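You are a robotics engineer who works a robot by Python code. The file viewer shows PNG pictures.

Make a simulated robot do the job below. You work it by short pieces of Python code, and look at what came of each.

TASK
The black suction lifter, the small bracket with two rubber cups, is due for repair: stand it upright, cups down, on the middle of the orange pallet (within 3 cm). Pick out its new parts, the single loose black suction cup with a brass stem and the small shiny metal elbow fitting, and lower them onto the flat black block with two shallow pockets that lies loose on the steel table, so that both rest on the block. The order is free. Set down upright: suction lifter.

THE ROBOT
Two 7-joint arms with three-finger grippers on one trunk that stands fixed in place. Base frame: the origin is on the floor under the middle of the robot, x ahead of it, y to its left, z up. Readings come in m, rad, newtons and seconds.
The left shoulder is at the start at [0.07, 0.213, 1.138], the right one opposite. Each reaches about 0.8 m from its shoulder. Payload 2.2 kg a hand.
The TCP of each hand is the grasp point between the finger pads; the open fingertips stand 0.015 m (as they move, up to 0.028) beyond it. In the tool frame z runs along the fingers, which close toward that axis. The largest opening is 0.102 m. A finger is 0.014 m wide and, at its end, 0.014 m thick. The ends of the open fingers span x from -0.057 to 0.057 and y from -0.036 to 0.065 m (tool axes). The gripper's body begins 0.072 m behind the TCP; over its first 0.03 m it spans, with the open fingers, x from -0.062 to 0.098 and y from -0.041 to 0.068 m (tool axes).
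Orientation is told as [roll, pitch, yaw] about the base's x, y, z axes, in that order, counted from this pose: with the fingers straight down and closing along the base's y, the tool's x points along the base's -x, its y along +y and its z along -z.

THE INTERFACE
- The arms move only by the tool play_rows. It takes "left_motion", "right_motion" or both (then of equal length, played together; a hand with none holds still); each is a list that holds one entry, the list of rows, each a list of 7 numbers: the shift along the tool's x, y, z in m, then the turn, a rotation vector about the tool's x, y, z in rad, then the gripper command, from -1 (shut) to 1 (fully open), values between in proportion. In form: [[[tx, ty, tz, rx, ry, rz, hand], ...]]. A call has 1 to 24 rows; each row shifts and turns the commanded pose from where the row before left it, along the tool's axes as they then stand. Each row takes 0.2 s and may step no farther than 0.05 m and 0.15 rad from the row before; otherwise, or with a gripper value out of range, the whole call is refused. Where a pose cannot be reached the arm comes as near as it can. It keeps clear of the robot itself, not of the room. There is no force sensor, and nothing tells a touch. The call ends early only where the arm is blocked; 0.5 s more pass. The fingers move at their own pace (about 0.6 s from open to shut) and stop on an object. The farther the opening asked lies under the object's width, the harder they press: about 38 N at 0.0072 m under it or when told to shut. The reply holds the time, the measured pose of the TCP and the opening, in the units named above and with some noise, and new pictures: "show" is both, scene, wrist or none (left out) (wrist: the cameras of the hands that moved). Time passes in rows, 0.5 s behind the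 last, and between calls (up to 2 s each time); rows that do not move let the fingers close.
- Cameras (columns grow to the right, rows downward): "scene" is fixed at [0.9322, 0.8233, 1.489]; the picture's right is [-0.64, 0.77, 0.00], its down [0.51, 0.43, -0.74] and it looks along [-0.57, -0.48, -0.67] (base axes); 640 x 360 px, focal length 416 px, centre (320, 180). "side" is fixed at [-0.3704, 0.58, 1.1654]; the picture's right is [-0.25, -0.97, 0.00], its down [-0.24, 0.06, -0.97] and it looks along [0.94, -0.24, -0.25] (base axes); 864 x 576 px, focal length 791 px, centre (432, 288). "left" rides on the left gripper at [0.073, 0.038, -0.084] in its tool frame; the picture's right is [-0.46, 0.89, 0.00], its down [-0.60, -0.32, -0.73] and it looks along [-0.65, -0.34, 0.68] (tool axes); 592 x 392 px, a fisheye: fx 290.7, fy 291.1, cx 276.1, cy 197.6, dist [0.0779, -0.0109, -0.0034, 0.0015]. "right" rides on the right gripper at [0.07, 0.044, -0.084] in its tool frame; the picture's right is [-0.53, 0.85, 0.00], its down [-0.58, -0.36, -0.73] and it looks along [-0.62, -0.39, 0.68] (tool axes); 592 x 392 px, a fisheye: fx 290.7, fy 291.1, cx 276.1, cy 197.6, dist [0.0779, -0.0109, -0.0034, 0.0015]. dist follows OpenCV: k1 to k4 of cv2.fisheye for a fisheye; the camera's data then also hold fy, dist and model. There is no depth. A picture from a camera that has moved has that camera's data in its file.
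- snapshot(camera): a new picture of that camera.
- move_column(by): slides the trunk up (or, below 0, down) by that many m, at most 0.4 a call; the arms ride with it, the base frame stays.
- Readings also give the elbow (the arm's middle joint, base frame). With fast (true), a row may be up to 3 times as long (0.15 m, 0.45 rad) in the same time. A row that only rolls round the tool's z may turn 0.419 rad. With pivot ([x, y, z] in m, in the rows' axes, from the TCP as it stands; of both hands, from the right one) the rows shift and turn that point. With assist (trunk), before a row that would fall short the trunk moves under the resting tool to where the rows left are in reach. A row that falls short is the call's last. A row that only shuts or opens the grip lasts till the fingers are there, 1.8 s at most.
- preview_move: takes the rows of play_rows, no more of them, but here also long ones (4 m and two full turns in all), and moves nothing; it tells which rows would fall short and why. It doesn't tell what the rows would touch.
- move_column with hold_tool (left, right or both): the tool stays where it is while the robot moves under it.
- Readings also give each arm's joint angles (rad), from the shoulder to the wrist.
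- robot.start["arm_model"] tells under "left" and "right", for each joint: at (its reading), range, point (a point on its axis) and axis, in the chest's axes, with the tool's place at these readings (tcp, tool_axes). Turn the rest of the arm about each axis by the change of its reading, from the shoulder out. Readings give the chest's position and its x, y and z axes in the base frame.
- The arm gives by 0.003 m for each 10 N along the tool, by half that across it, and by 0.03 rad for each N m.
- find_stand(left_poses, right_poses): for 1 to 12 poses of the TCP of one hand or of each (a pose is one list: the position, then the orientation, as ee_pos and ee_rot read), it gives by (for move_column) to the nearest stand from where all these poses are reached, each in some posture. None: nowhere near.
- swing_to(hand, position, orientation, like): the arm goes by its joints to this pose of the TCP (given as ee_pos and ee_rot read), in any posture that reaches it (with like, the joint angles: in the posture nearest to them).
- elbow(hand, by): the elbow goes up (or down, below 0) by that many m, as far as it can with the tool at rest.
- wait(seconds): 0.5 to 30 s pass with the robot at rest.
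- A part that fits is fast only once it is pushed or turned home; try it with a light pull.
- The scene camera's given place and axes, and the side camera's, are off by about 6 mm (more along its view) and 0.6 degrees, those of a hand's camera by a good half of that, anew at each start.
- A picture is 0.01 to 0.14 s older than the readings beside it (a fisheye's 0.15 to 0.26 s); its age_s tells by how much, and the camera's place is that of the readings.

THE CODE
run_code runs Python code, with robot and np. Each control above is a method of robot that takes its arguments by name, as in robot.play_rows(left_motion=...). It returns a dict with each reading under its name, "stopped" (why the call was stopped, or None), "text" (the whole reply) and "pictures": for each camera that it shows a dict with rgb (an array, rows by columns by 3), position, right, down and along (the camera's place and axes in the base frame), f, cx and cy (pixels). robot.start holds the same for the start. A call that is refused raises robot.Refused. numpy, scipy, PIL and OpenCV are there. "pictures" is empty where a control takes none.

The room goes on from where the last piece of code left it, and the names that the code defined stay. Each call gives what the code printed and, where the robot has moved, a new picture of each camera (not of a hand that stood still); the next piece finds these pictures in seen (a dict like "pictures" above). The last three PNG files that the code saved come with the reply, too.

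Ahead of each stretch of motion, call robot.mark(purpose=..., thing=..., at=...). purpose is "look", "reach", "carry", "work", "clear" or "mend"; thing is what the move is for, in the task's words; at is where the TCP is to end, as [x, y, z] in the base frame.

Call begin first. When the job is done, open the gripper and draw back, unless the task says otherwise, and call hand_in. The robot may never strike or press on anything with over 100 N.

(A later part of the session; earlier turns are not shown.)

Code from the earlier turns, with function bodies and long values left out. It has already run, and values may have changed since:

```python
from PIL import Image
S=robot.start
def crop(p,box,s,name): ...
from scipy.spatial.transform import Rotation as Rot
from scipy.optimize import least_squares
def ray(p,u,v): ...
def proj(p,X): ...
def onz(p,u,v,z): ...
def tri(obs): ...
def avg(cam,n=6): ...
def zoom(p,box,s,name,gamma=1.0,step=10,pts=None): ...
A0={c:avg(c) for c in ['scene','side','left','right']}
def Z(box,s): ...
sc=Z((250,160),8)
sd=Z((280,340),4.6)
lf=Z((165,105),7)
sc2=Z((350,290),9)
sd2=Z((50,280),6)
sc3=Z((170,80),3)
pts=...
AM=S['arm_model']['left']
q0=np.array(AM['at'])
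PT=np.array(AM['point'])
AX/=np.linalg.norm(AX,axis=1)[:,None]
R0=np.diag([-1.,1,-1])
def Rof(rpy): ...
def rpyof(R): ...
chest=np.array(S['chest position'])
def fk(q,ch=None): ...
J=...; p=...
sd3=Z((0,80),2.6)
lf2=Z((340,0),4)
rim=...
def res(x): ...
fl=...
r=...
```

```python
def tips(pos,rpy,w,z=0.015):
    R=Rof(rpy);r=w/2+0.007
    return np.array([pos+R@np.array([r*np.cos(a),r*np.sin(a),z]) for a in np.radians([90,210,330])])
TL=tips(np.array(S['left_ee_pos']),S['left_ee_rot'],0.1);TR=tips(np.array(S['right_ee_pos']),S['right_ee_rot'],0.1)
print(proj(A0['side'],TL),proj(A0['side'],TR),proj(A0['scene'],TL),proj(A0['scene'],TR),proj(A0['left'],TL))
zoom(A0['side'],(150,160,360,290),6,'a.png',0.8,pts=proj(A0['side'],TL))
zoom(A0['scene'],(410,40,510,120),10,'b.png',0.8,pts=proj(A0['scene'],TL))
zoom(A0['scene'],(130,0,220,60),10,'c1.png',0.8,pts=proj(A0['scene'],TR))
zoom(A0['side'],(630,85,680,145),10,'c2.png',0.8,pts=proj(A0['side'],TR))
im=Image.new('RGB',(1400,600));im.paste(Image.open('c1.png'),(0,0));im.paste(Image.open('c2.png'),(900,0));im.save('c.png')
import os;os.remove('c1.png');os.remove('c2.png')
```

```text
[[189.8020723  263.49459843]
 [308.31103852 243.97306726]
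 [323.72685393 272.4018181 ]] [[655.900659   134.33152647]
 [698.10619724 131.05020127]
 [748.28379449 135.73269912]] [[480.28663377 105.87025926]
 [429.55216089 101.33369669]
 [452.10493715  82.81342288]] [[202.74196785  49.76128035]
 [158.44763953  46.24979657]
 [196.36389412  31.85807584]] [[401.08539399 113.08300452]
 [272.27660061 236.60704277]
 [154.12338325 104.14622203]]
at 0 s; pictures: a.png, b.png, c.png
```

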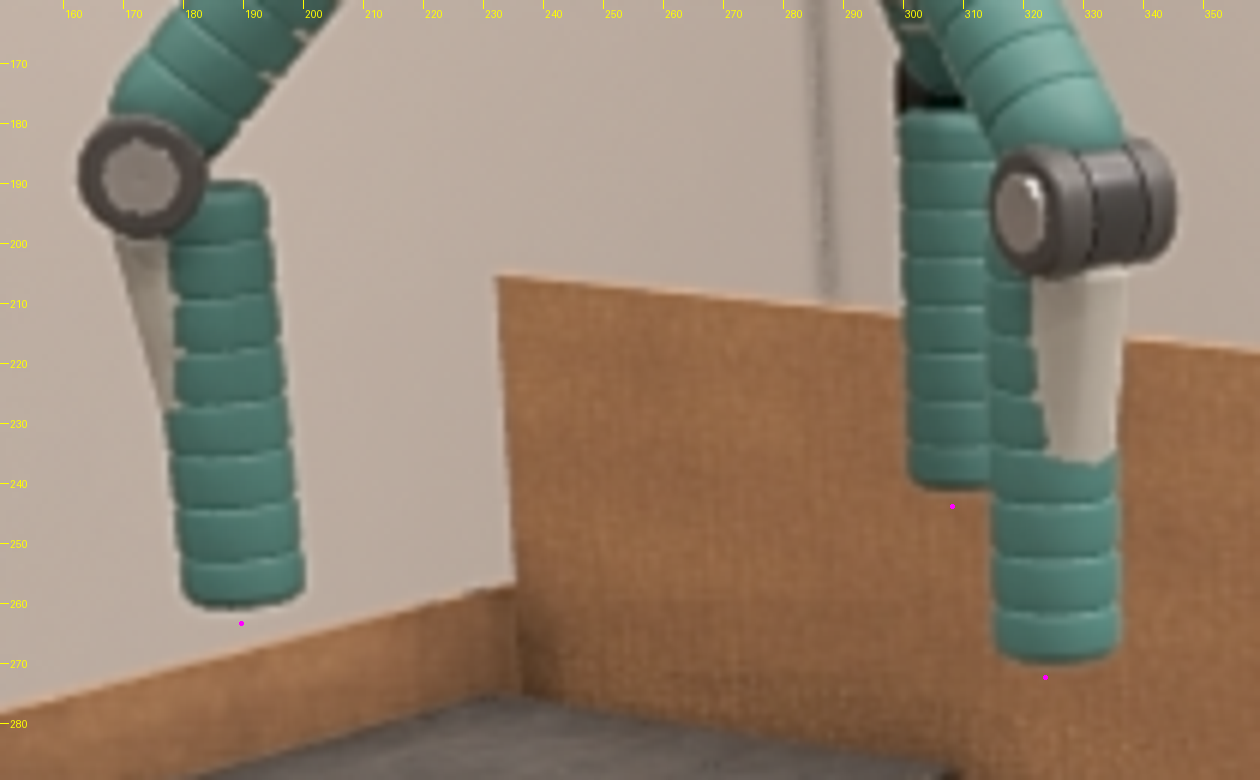

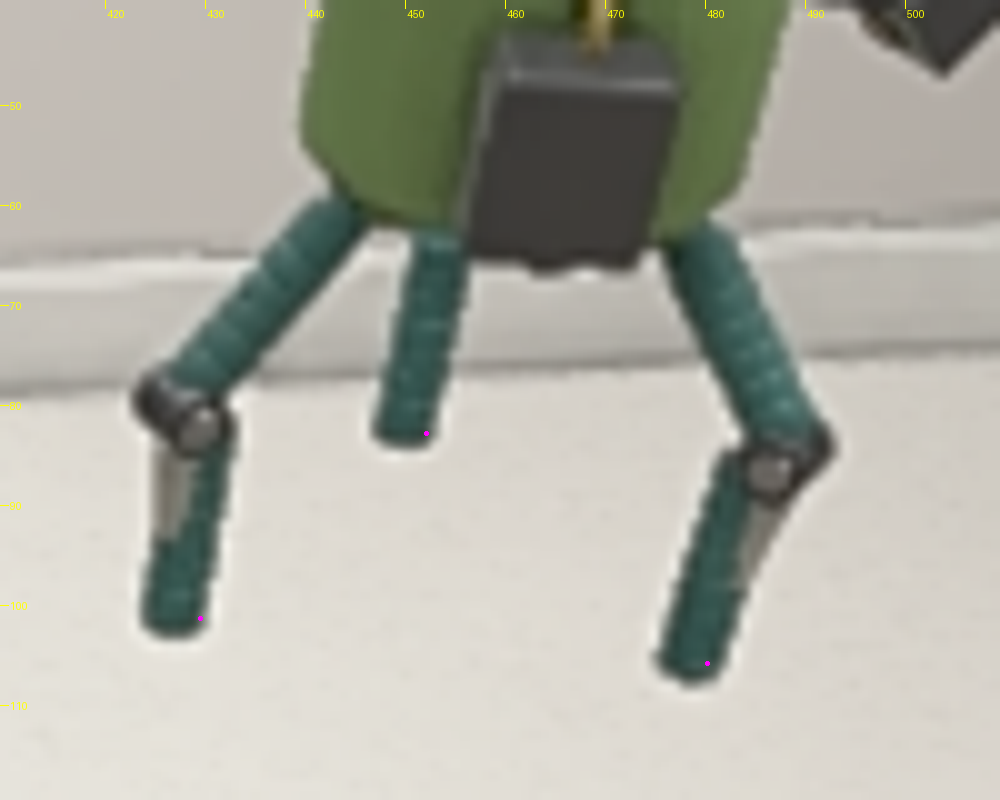

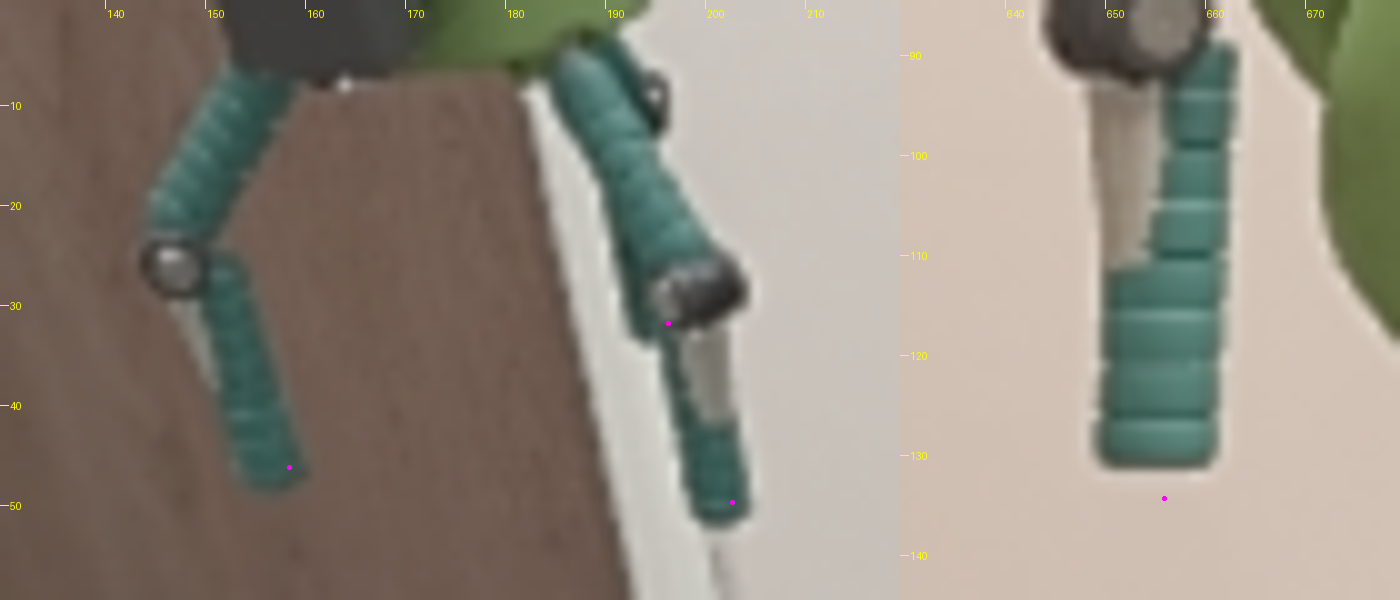

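```python
def ringpts(pos,rpy,w,z=0.015,rad=0.007):
    R=Rof(rpy);r=w/2+0.007;o=[]
    for a in np.radians([90,210,330]):
        for b in np.linspace(0,2*np.pi,16,endpoint=False):
            o.append(pos+R@np.array([r*np.cos(a)+rad*np.cos(b),r*np.sin(a)+rad*np.sin(b),z]))
    return np.array(o)
rp=np.vstack([ringpts(np.array(S['left_ee_pos']),S['left_ee_rot'],0.1,z) for z in [0.015,-0.01]])
zoom(A0['left'],(100,60,470,310),3.8,'a.png',0.8,step=20,pts=proj(A0['left'],rp))
```

```text
at 0 s; pictures: a.png
```

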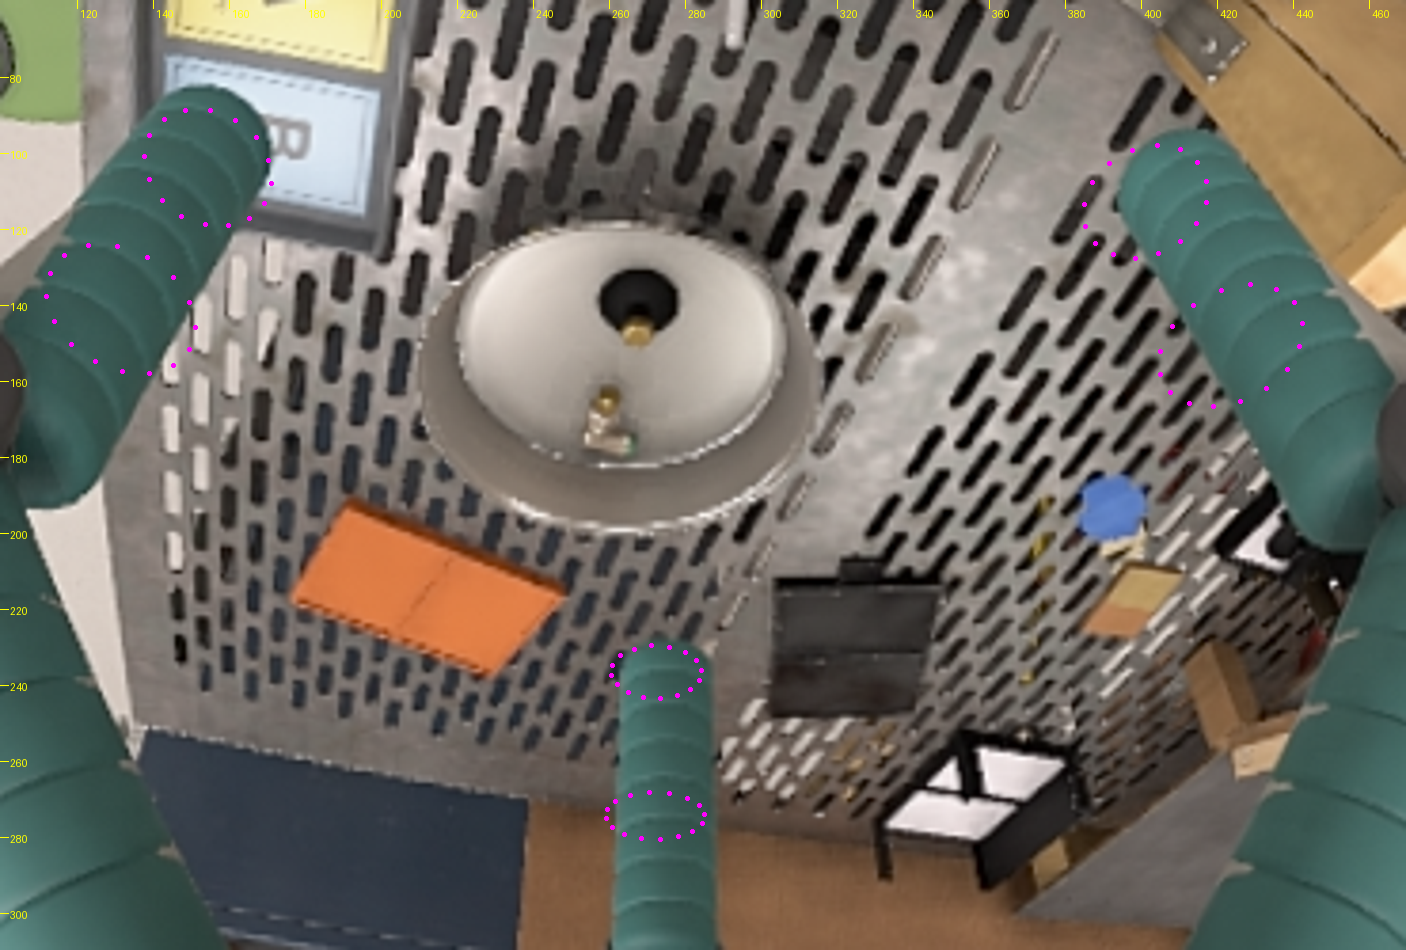

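```python
def corr(p,x):
    # x: camera-frame translation(3), rotation(3)
    B=np.array([p['right'],p['down'],p['along']]).T
    U,_,Vt=np.linalg.svd(B);B=U@Vt
    q=dict(p);q['position']=np.array(p['position'])+B@x[:3]
    B2=B@Rot.from_rotvec(x[3:6]).as_matrix()
    q['right'],q['down'],q['along']=B2.T
    return q
VIEWS={'scene':('scene',A0['scene']),'side':('side',A0['side']),'left':('left',A0['left'])}
OBS={k:dict(v) for k,v in pts.items() if k not in ['post_top2','post_top_corner','cyltop','plank_far','tanR','smallcyl','woodend']}
OBS['blue']['left']=lf2(212,773);OBS['tanL']['left']=lf2(180,907)
za=Z((150,160),6);zb=Z((410,40),10);zc=Z((130,0),10);zd=Z((630,85),10)
pl=proj(A0['left'],TL)
ANCH=[('side',TL[0],za(243,602),.7),('side',TL[1],za(955,484),1),('side',TL[2],za(1056,654),.7),('side',TR[0],zd(255,463),.7),
('scene',TL[0],zb(690,667),.5),('scene',TL[1],zb(175,622),.5),('scene',TL[2],zb(404,436),.5),('scene',TR[0],zc(718,513),.5),('scene',TR[1],zc(272,475),.5),
('left',TL[0],pl[0]+[8.5,-5.5],2),('left',TL[1],pl[1]+[2.5,-2.5],1.5),('left',TL[2],pl[2]+[-2,-7],2)]
CAL={c:np.zeros(6) for c in ['scene','side','left']}
def BA(verbose=True):
    names=list(OBS);cams=['scene','side','left'];hv=[v for v in VIEWS if VIEWS[v][0]=='left']
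    X0=[tri([(corr(VIEWS[v][1],CAL[VIEWS[v][0]]),*uv[:2]) for v,uv in OBS[n].items()])[0] for n in names]
    x0=np.concatenate([CAL[c] for c in cams]+[np.zeros(6*len(hv))]+X0);o=18+6*len(hv)
    def vs(x):
        C={c:x[6*i:6*i+6] for i,c in enumerate(cams)}
        V={v:corr(p,C[c]) for v,(c,p) in VIEWS.items()}
        for i,v in enumerate(hv): V[v]=corr(V[v],x[18+6*i:24+6*i])
        return C,V
    def f(x):
        C,V=vs(x);r=[]
        for c in cams:
            s=0.6 if c=='left' else 1
            r+=list(C[c]/(s*np.array([.005,.005,.008,.008,.008,.008])))
        r+=list(x[18:o]/np.tile([.0004]*3+[.001]*3,len(hv)))
        for v,X,uv,s in ANCH: r+=list((proj(V[v],X)-uv)/s)
        for i,n in enumerate(names):
            for v,uv in OBS[n].items(): r+=list((proj(V[v],x[o+3*i:o+3+3*i])-uv[:2])/(uv[2] if len(uv)>2 else .6))
        return np.array(r)
    r=least_squares(f,x0,loss='soft_l1',f_scale=2,x_scale=0.001)
    C,V=vs(r.x);CAL.update(C);XX={n:r.x[o+3*i:o+3+3*i] for i,n in enumerate(names)}
    if verbose:
        for c in C:print(c,np.round(C[c],4))
        for n in names: print(n,np.round(XX[n],4),{v:np.round(proj(V[v],XX[n])-uv[:2],1).tolist() for v,uv in OBS[n].items()})
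        print([np.round(proj(V[v],X)-uv,1).tolist() for v,X,uv,s in ANCH])
    return V,XX
V,XX=BA()
r=least_squares(lambda x:[np.linalg.norm(onz(V[c],u,v,x[2])[:2]-x[:2])-x[3] for c in rim for u,v in rim[c]],[.33,.45,.85,.07]);print('rim',r.x,np.round(r.fun,4))
r=least_squares(lambda x:[np.linalg.norm(onz(V[c],u,v,x[2])[:2]-x[:2])-x[3] for c in fl for u,v in fl[c]],[.33,.45,.81,.06]);print('floor',r.x,np.round(r.fun,4))
for k in ['post_top_corner','cyltop','plank_far','smallcyl','woodend']:
    print(k,tri([(V[c],*uv) for c,uv in pts[k].items()]))
```

```text
scene [ 0.0015  0.0007 -0.0009  0.0023  0.002   0.0026]
side [-0.0015  0.0003 -0.0013 -0.0049  0.0019  0.0015]
left [-0.0012  0.001   0.0039 -0.0061  0.0002 -0.0018]
A [0.3983 0.2208 0.8065] {'scene': [0.1, -0.1], 'side': [0.1, 0.0], 'left': [0.2, 0.0]}
B [0.358  0.2924 0.8073] {'scene': [-0.2, 0.0], 'side': [-0.7, 0.4], 'left': [-1.4, 0.6]}
C [0.4592 0.3484 0.8071] {'scene': [-0.3, -0.2], 'side': [-0.3, 0.1], 'left': [-0.3, -0.0]}
D [0.4982 0.277  0.808 ] {'scene': [-0.3, -0.5], 'side': [0.3, -0.2], 'left': [1.0, -0.8]}
E [0.5022 0.441  0.8066] {'scene': [-0.1, -0.5], 'side': [-0.1, 0.7], 'left': [0.2, 1.0]}
F [0.5384 0.5162 0.8054] {'scene': [0.2, 0.2], 'side': [0.4, -0.2], 'left': [0.4, -0.3]}
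G [0.6414 0.4666 0.8053] {'scene': [-0.2, -0.1], 'side': [-0.2, -0.1], 'left': [-0.1, -0.3]}
H [0.6067 0.3922 0.8053] {'scene': [-0.3, -0.2], 'side': [-0.3, 0.0], 'left': [-0.2, -0.2]}
cuptop [0.3179 0.4668 0.835 ] {'scene': [0.3, -0.0], 'side': [-0.0, 0.2], 'left': [-0.1, 0.3]}
elb_brass [0.3466 0.4382 0.8219] {'scene': [0.2, -0.1], 'side': [0.1, 0.2], 'left': [0.2, 0.2]}
elb_green [0.377  0.4334 0.8191] {'scene': [0.3, -0.0], 'side': [0.1, 0.2], 'left': [0.1, 0.4]}
stem1 [0.5854 0.6887 0.8865] {'scene': [0.3, 0.1], 'side': [0.2, -0.1]}
stem2 [0.539  0.7394 0.8863] {'scene': [-0.2, -0.1], 'side': [-0.1, 0.0]}
blue [0.5325 0.6054 0.7982] {'scene': [0.1, -0.1], 'side': [-0.2, 0.2], 'left': [-0.4, 0.5]}
tanL [0.6149 0.5723 0.8041] {'scene': [0.1, 0.2], 'side': [0.1, -0.5], 'left': [-0.2, -0.7]}
post_bolt [0.2749 0.665  0.8039] {'side': [-0.0, -0.0], 'left': [-0.0, 0.0]}
scr1 [0.2969 0.68   0.8317] {'side': [0.2, 0.0], 'left': [0.3, -0.1]}
scr2 [0.2768 0.7088 0.8323] {'side': [0.2, 0.1], 'left': [0.3, -0.1]}
[[0.8, -0.2], [0.1, -0.2], [-0.8, -0.2], [0.2, -0.7], [-0.4, 0.0], [0.6, 0.1], [0.1, 0.2], [-0.3, 0.0], [0.0, 0.4], [-1.7, -1.1], [-0.6, -0.3], [1.2, -1.0]]
rim [0.33687382 0.44985469 0.83951019 0.07426815] [-0.0004 -0.002  -0.0003  0.0006 -0.0014 -0.0001  0.0008  0.0022 -0.0011
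 -0.0005  0.0029  0.0009  0.0015 -0.0002 -0.0009 -0.0007  0.0009  0.0008
  0.      0.0032 -0.0001 -0.0031 -0.0015 -0.0017  0.0001]
floor [0.33643627 0.45018096 0.81231547 0.06153764] [-0.0014 -0.0001 -0.0004 -0.     -0.0001 -0.0004  0.0001 -0.0009  0.0012
  0.0012  0.0002  0.001  -0.0003]
post_top_corner (array([0.30735848, 0.66921025, 0.94374523]), [array([ 0.2, -0.4]), array([-2.4,  1.3]), array([-1.7,  1.7])])
cyltop (array([0.23767039, 0.73209228, 1.15861536]), [array([-3.1, -0.1]), array([-7.3, -1.4])])
plank_far (array([0.43853674, 0.8088815 , 0.89984936]), [array([1. , 0.1]), array([-1. ,  0.4])])
smallcyl (array([0.69806518, 0.73121659, 0.98240035]), [array([0.5, 0.2]), array([0.1, 0.5]), array([-0.2,  0.5])])
woodend (array([0.68160168, 0.632271  , 0.87532618]), [array([-2.5, -1.5]), array([-1.6, -1.2]), array([ 0.7, -1.7])])
at 0 s; pictures: none, as the robot has not moved
```

```python
cupc=dict(left=[lf(*a) for a in [(647,240),(795,240),(720,180),(665,200),(778,202),(660,272),(783,275)]],scene=[sc(*a) for a in [(919,293),(1014,293),(967,327),(933,316),(1000,317)]])
r=least_squares(lambda x:[np.linalg.norm(onz(V[c],u,v,x[2])[:2]-x[:2])-x[3] for c in cupc for u,v in cupc[c]],[.32,.467,.81,.014]);print('cup',r.x,np.round(r.fun,4))
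zoom(A0['side'],(350,410,420,470),16,'a.png',0.7,step=5)
zoom(A0['left'],(235,120,295,190),14,'b.png',0.7,step=5)
for z in [0.812,0.83,0.84,0.85,0.86]:
    print(z,{n:np.round(onz(V['scene'],*sc2(*a),z)[:2],4).tolist() for n,a in dict(tabL=(442,157),tabR=(560,150),barNL=(340,432),barNR=(780,415),barFL=(305,310),cup1=(355,430),cup2=(715,420),blkN=(470,355)).items()})
a=A0['scene']['rgb'].copy(); q=dict(A0['scene']); q['rgb']=np.clip((a-5)*3.5,0,255)
zoom(q,(365,298,455,355),15,'c.png',0.9,step=5)
```

```text
cup [0.31847063 0.46674216 0.81357864 0.01455429] [ 0.0002  0.0002  0.0001  0.0002  0.0002  0.0001  0.0004 -0.0008 -0.0005
  0.0003  0.0001 -0.0006]
0.812 {'tabL': [0.5247, 0.6719], 'tabR': [0.508, 0.6894], 'barNL': [0.5875, 0.6881], 'barNR': [0.5308, 0.751], 'barFL': [0.5706, 0.6691], 'cup1': [0.5854, 0.6901], 'cup2': [0.5396, 0.7419], 'blkN': [0.5581, 0.6989]}
0.83 {'tabL': [0.5355, 0.676], 'tabR': [0.5193, 0.6931], 'barNL': [0.5967, 0.6918], 'barNR': [0.5414, 0.753], 'barFL': [0.5802, 0.6732], 'cup1': [0.5946, 0.6937], 'cup2': [0.5501, 0.7441], 'blkN': [0.5681, 0.7023]}
0.84 {'tabL': [0.5415, 0.6782], 'tabR': [0.5256, 0.6951], 'barNL': [0.6018, 0.6938], 'barNR': [0.5474, 0.7541], 'barFL': [0.5856, 0.6755], 'cup1': [0.5997, 0.6957], 'cup2': [0.5559, 0.7454], 'blkN': [0.5736, 0.7041]}
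0.85 {'tabL': [0.5476, 0.6805], 'tabR': [0.5318, 0.6971], 'barNL': [0.6069, 0.6958], 'barNR': [0.5533, 0.7552], 'barFL': [0.5909, 0.6778], 'cup1': [0.6048, 0.6977], 'cup2': [0.5617, 0.7466], 'blkN': [0.5791, 0.706]}
0.86 {'tabL': [0.5536, 0.6828], 'tabR': [0.5381, 0.6991], 'barNL': [0.612, 0.6978], 'barNR': [0.5592, 0.7563], 'barFL': [0.5963, 0.6802], 'cup1': [0.61, 0.6997], 'cup2': [0.5675, 0.7478], 'blkN': [0.5846, 0.7078]}
at 0 s; pictures: a.png, b.png, c.png
```

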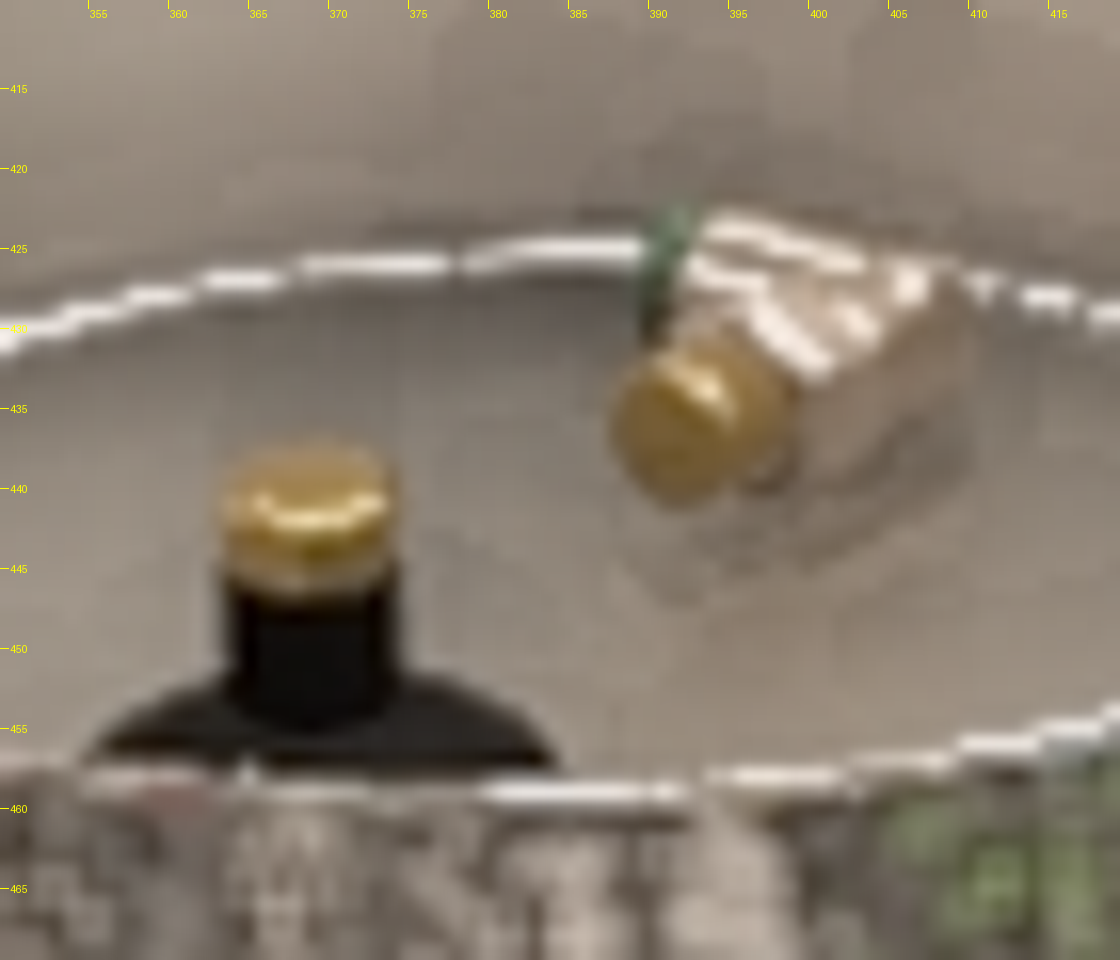

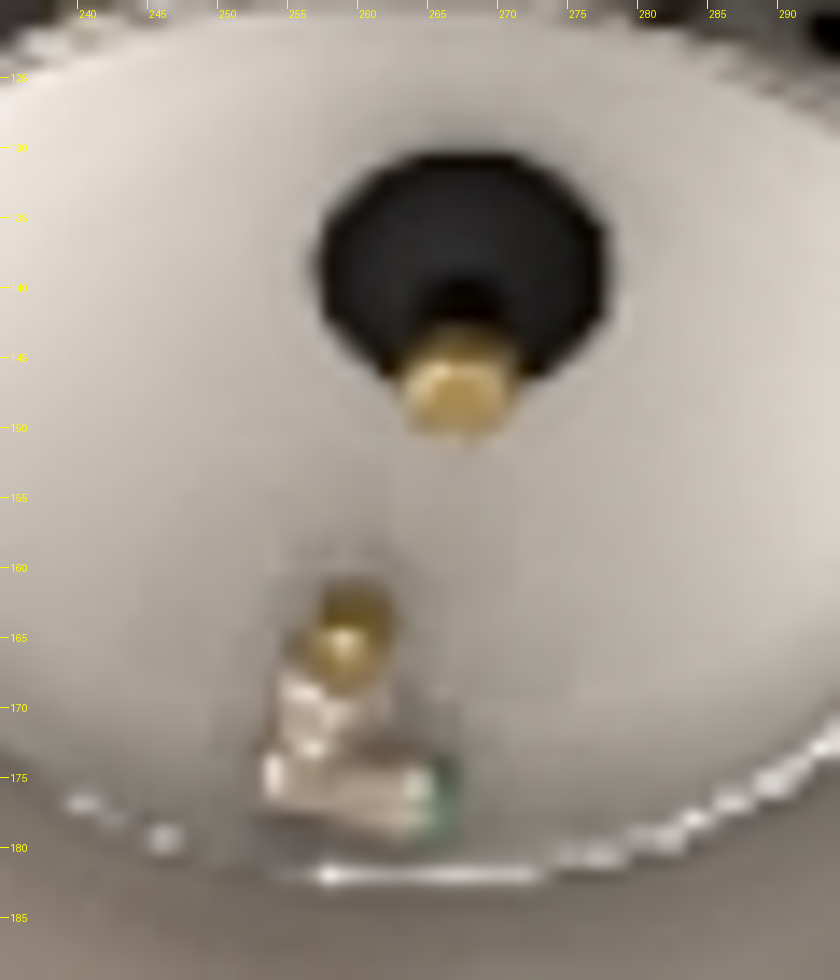

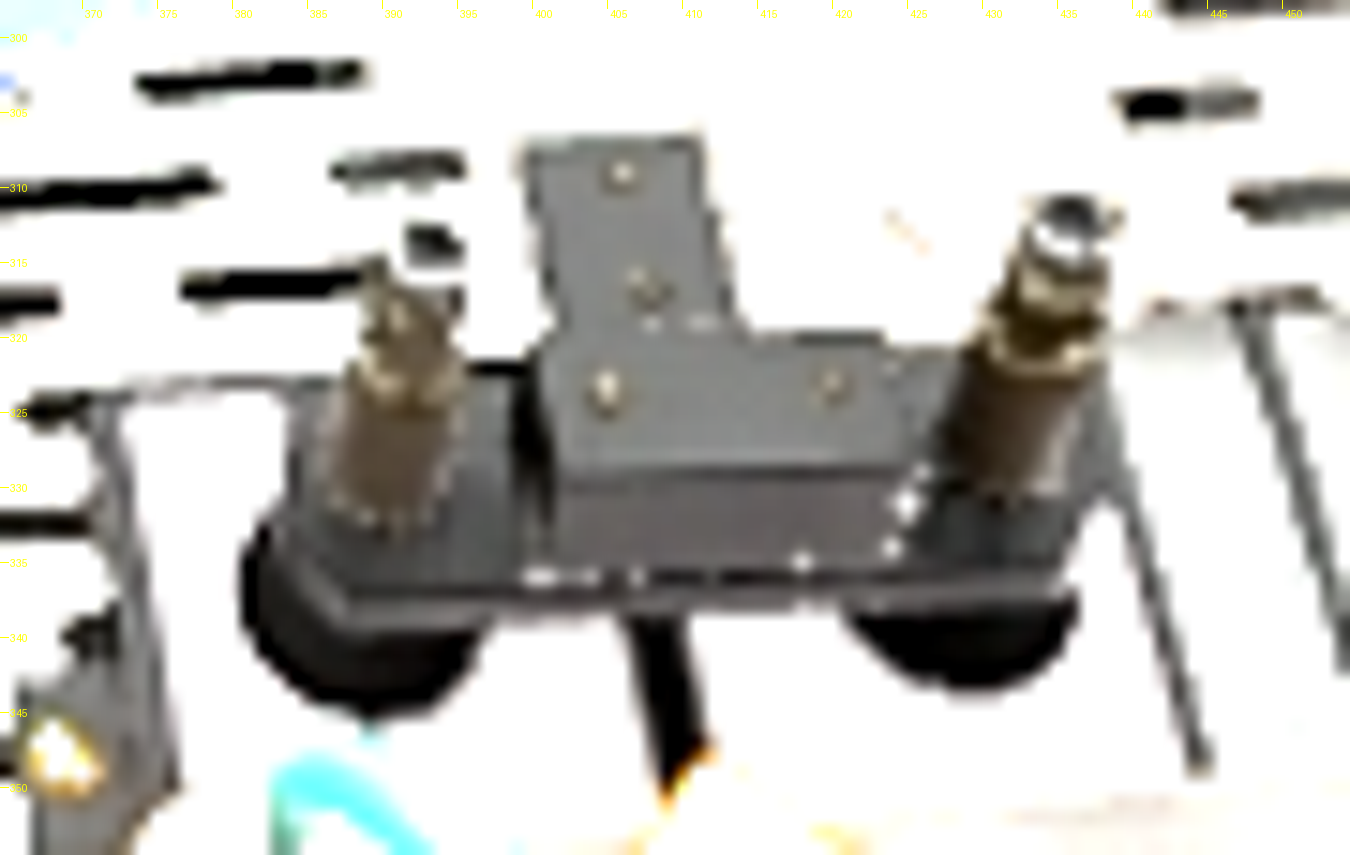

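```python
from scipy.spatial.transform import Slerp
def state(n=6):
    L=[robot.snapshot(camera='scene') for _ in range(n)]
    p=np.mean([l['left_ee_pos'] for l in L],0);R=Rot.from_matrix([Rof(l['left_ee_rot']) for l in L]).mean().as_matrix()
    return p,R,np.mean([l['left_gripper_width'] for l in L]),L[-1]
def G(w): return float(np.clip(-1+2*w/0.102,-1,1))
def bez(P,t):
    P=[np.array(p,float) for p in P]
    while len(P)>1: P=[(1-t)*a+t*b for a,b in zip(P[:-1],P[1:])]
    return P[0]
def curve(ctrl,Ra,Rb,wa,wb,n,rot=(0,1),grip=(0,1),ease=0.6):
    T=np.linspace(0,1,400);C=np.array([bez(ctrl,t) for t in T]);s=np.r_[0,np.cumsum(np.linalg.norm(np.diff(C,axis=0),axis=1))];s/=max(s[-1],1e-9)
    sl=Slerp([0,1],Rot.from_matrix([Ra,Rb]));out=[]
    for i in range(1,n+1):
        t=i/n;e=(1-ease)*t+ease*(3*t*t-2*t**3)
        p=np.array([np.interp(e,s,C[:,k]) for k in range(3)])
        fr=np.clip((e-rot[0])/(rot[1]-rot[0]),0,1);fg=np.clip((t-grip[0])/(grip[1]-grip[0]),0,1)
        out.append((p,sl(fr).as_matrix(),wa+(wb-wa)*fg))
    return out
def torows(p,R,poses):
    rows=[]
    for q,Q,w in poses:
        rows.append([*(R.T@(q-p)),*Rot.from_matrix(R.T@Q).as_rotvec(),G(w)]);p,R=q,Q
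    return [[float(x) for x in r] for r in rows]
def Ryaw(d,tilt=0,az=0):
    ax=np.array([np.sin(np.radians(az)),-np.cos(np.radians(az)),0])
    return Rot.from_rotvec(ax*np.radians(tilt)).as_matrix()@Rof([0,0,np.radians(d)])
p,R,w,l=state();print(p,rpyof(R),w)
CMD=dict(p=p,R=R,w=0.102)
def prev(poses):
    rows=torows(CMD['p'],CMD['R'],poses);a=np.array(rows)
    print('n',len(rows),'max step',np.linalg.norm(a[:,:3],axis=1).max().round(4),np.linalg.norm(a[:,3:6],axis=1).max().round(3))
    print(robot.preview_move(left_motion=[rows])['text'])
def play(poses):
    rows=torows(CMD['p'],CMD['R'],poses)
    r=robot.play_rows(left_motion=[rows]);CMD.update(p=poses[-1][0],R=poses[-1][1],w=poses[-1][2])
    print(r['text']);print('aim',np.round(CMD['p'],4),np.round(rpyof(CMD['R']),3));return r
print(Ryaw(0,30,45)[:,2])
pts['elb_corner']=dict(scene=sc(748,285),side=(404,430),left=(256,175))
print(tri([(V[c],*uv) for c,uv in pts['elb_corner'].items()]))
cup=np.array([0.318,0.4668])
path1=curve([p,[0.27,0.50,1.04],[*cup,0.97],[*cup,0.89]],R,Ryaw(10),0.102,0.030,10,grip=(0,.8))
prev(path1)
prev([(np.array([*cup,0.85]),Ryaw(10),.03),(np.array([.546,.466,0.88]),Ryaw(10),.03),(np.array([.546,.466,0.841]),Ryaw(10),.03),(np.array([.596,.44,0.832]),Ryaw(10),.03)])
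```

```text
Traceback (most recent call last):
  File "code11", line 29, in <module>
    p,R,w,l=state();print(p,rpyof(R),w)
            ~~~~~^^
  File "code11", line 5, in state
    p=np.mean([l['left_ee_pos'] for l in L],0);R=Rot.from_matrix([Rof(l['left_ee_rot']) for l in L]).mean().as_matrix()
               ~^^^^^^^^^^^^^^^
KeyError: 'left_ee_pos'
at 0 s; pictures: none, as the robot has not moved
```

```python
print(robot.snapshot(camera='scene').keys())
p=np.array(S['left_ee_pos']);R=Rof([0,0,0.0]);print(fk(np.array(S['left_joint angles']))[0])
CMD=dict(p=p,R=R,w=0.102)
def prev(poses):
    rows=torows(CMD['p'],CMD['R'],poses);a=np.array(rows)
    print('n',len(rows),'max step',np.linalg.norm(a[:,:3],axis=1).max().round(4),np.linalg.norm(a[:,3:6],axis=1).max().round(3))
    print(robot.preview_move(left_motion=[rows])['text'])
def play(poses):
    rows=torows(CMD['p'],CMD['R'],poses)
    r=robot.play_rows(left_motion=[rows]);CMD.update(p=poses[-1][0],R=poses[-1][1],w=poses[-1][2])
    print(r['text']);print('aim',np.round(CMD['p'],4),np.round(rpyof(CMD['R']),3));return r
print(Ryaw(0,30,45)[:,2])
pts['elb_corner']=dict(scene=sc(748,285),side=(404,430),left=(256,175))
print(tri([(V[c],*uv) for c,uv in pts['elb_corner'].items()]))
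cup=np.array([0.318,0.4668])
path1=curve([p,[0.27,0.50,1.04],[*cup,0.97],[*cup,0.89]],R,Ryaw(10),0.102,0.030,10,grip=(0,.8))
prev(path1)
prev([(np.array([*cup,0.85]),Ryaw(10),.03),(np.array([.546,.466,0.88]),Ryaw(10),.03),(np.array([.546,.466,0.841]),Ryaw(10),.03),(np.array([.596,.44,0.832]),Ryaw(10),.03)])
```

```text
dict_keys(['stopped', 'text', 'taken', 'pictures'])
[0.18449641 0.55331317 1.06307779]
[ 0.35355339  0.35355339 -0.8660254 ]
(array([0.36393812, 0.42165222, 0.82067276]), [array([0.2, 0.4]), array([ 0.7, -1.3]), array([-0.2, -0.5])])
n 10 max step 0.0329 0.022
every row is in reach
n 4 max step 0.2668 0.175
every row is in reach
at 0 s; pictures: scene, side
```

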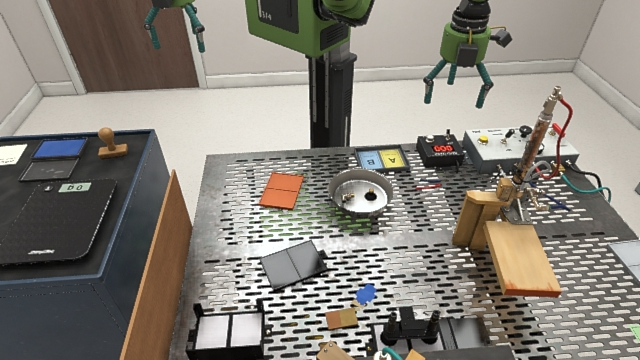

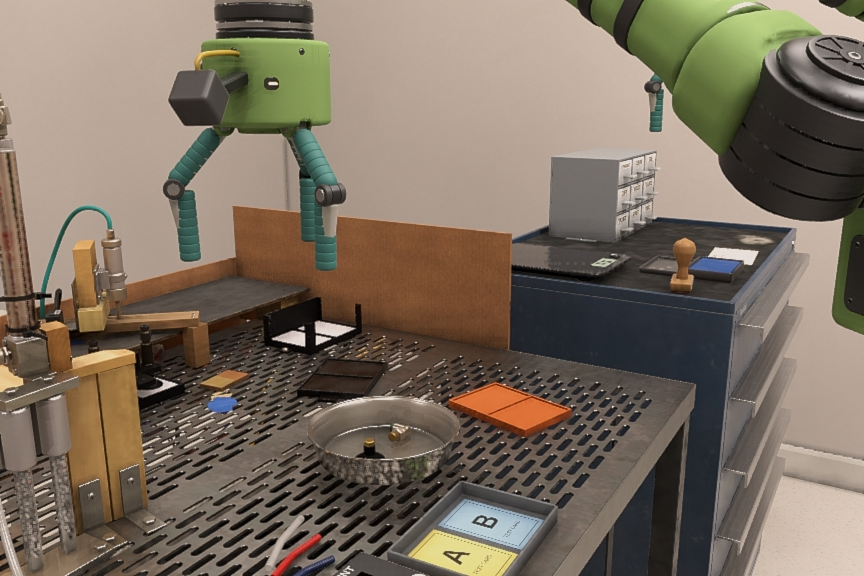

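```python
robot.mark(purpose='reach',thing='loose black suction cup with a brass stem',at=[0.318,0.4668,0.85])
r1=play(path1)
A1={c:avg(c,4) for c in ['side','left','scene']}
V1={c:corr(A1[c],CAL[c]) for c in A1}
rp=ringpts(np.array(r1['left_ee_pos']),r1['left_ee_rot'],r1['left_gripper_width'],0.027)
zoom(A1['side'],(300,330,470,490),6,'a.png',0.8,pts=proj(V1['side'],np.vstack([rp,XX['cuptop']])))
zoom(A1['left'],(150,30,420,260),4.5,'b.png',0.8,pts=proj(V1['left'],np.vstack([rp,XX['cuptop'],XX['elb_brass'],XX['elb_green']])))
```

```text
t: 2.5
left_ee_pos: [0.3177, 0.4676, 0.8892]
left_ee_rot: [0.001, -0.001, 0.174]
left_gripper_width: 0.028
left_joint angles: [1.726, -0.131, 1.815, 2.028, 1.529, 1.3, 1.443]
left_elbow: [0.369, 0.2019, 1.1739]
right_ee_pos: [0.4559, 0.0486, 1.1278]
right_ee_rot: [0.0, 0.0, 0.0]
right_gripper_width: 0.0997
right_joint angles: [1.859, 0.012, -1.251, 1.223, -1.395, 1.963, -1.848]
right_elbow: [0.3578, -0.1898, 1.2283]
left joints allow a turn about the tool's z of: [6.109, -1.571]
trunk travel left (down, up): [-0.675, 0.265]
chest position: [0.0002, -0.0005, 1.1365]
chest axes: [[1.0, 0.0, 0.0], [0.0, 1.0, -0.0002], [0.0, 0.0002, 1.0]]
aim [0.318  0.4668 0.89  ] [0.    0.    0.175]
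at 3 s; pictures: scene, left, side, a.png, b.png
```

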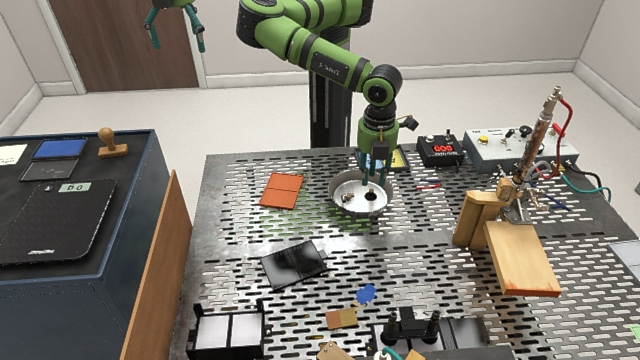

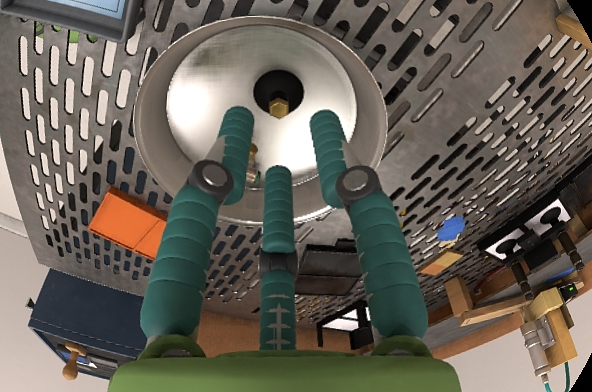

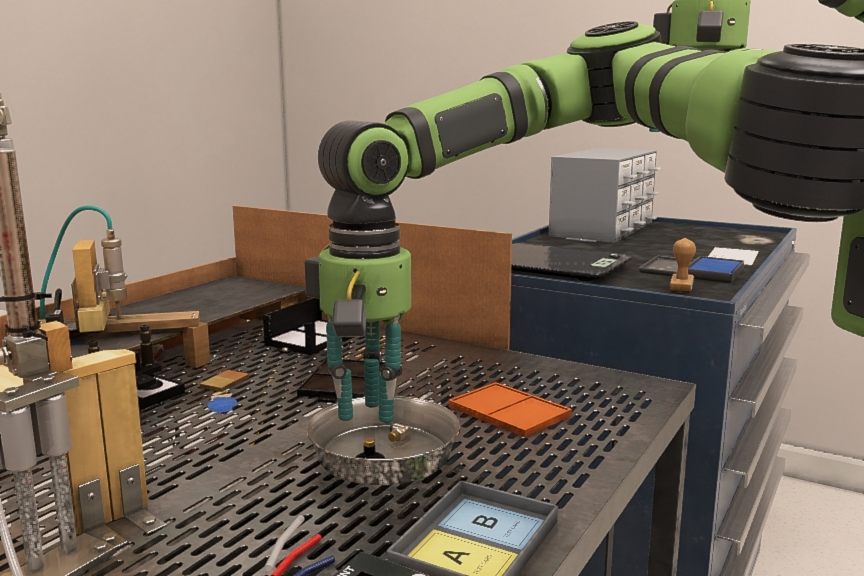

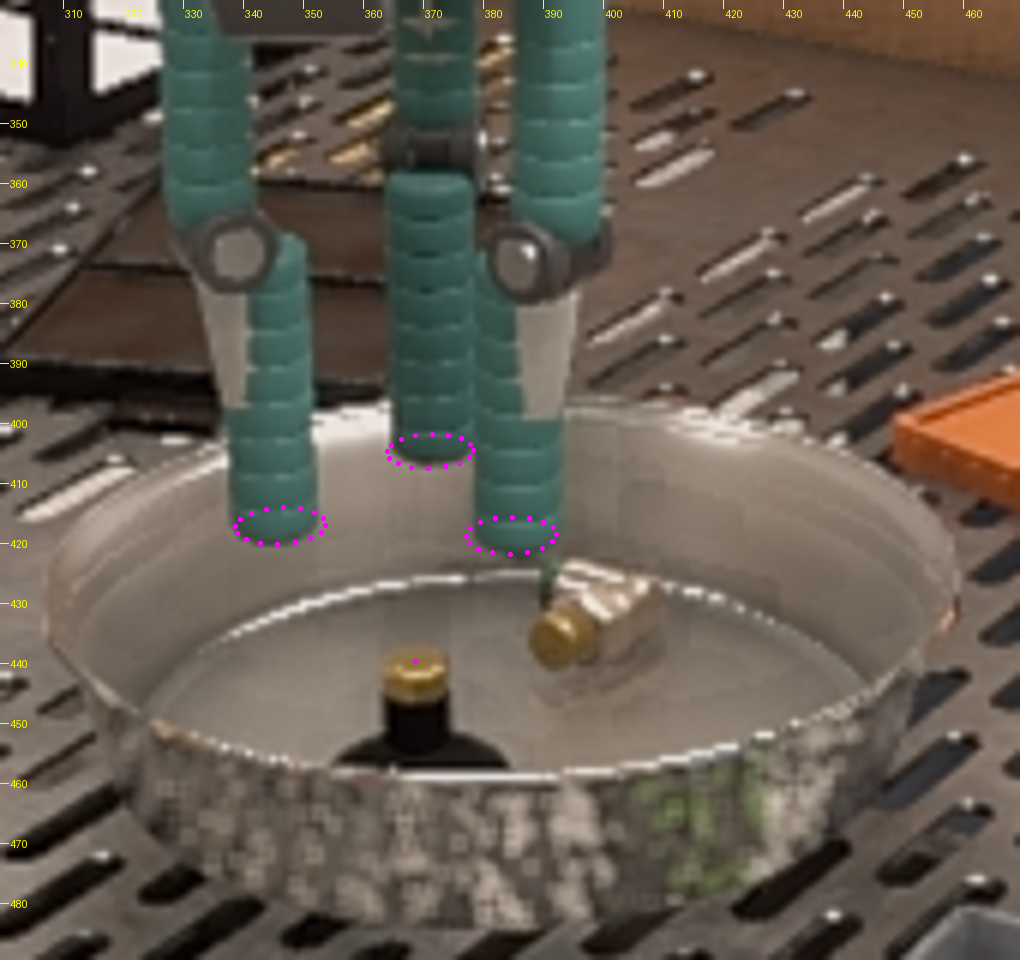

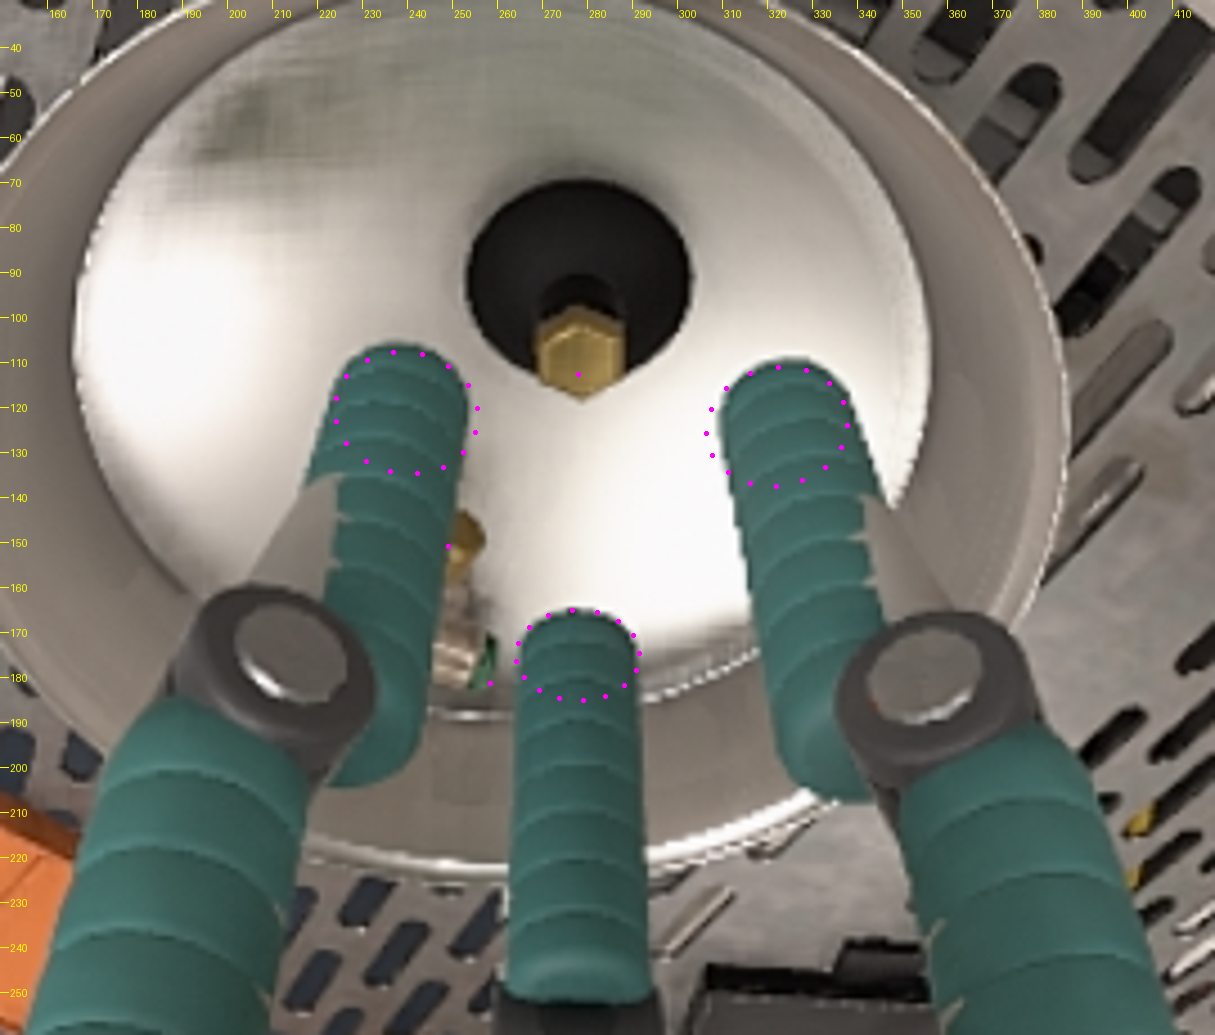

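```python
zoom(A1['left'],(460,170,592,310),9,'a.png',0.5,pts=proj(V1['left'],np.vstack([XX['stem1'],XX['stem2']])))
zoom(A1['left'],(80,170,380,310),4.5,'b.png',0.7,pts=proj(V1['left'],np.vstack([XX[k] for k in 'ABCDEFGH'])))
```

```text
at 3 s; pictures: a.png, b.png
```

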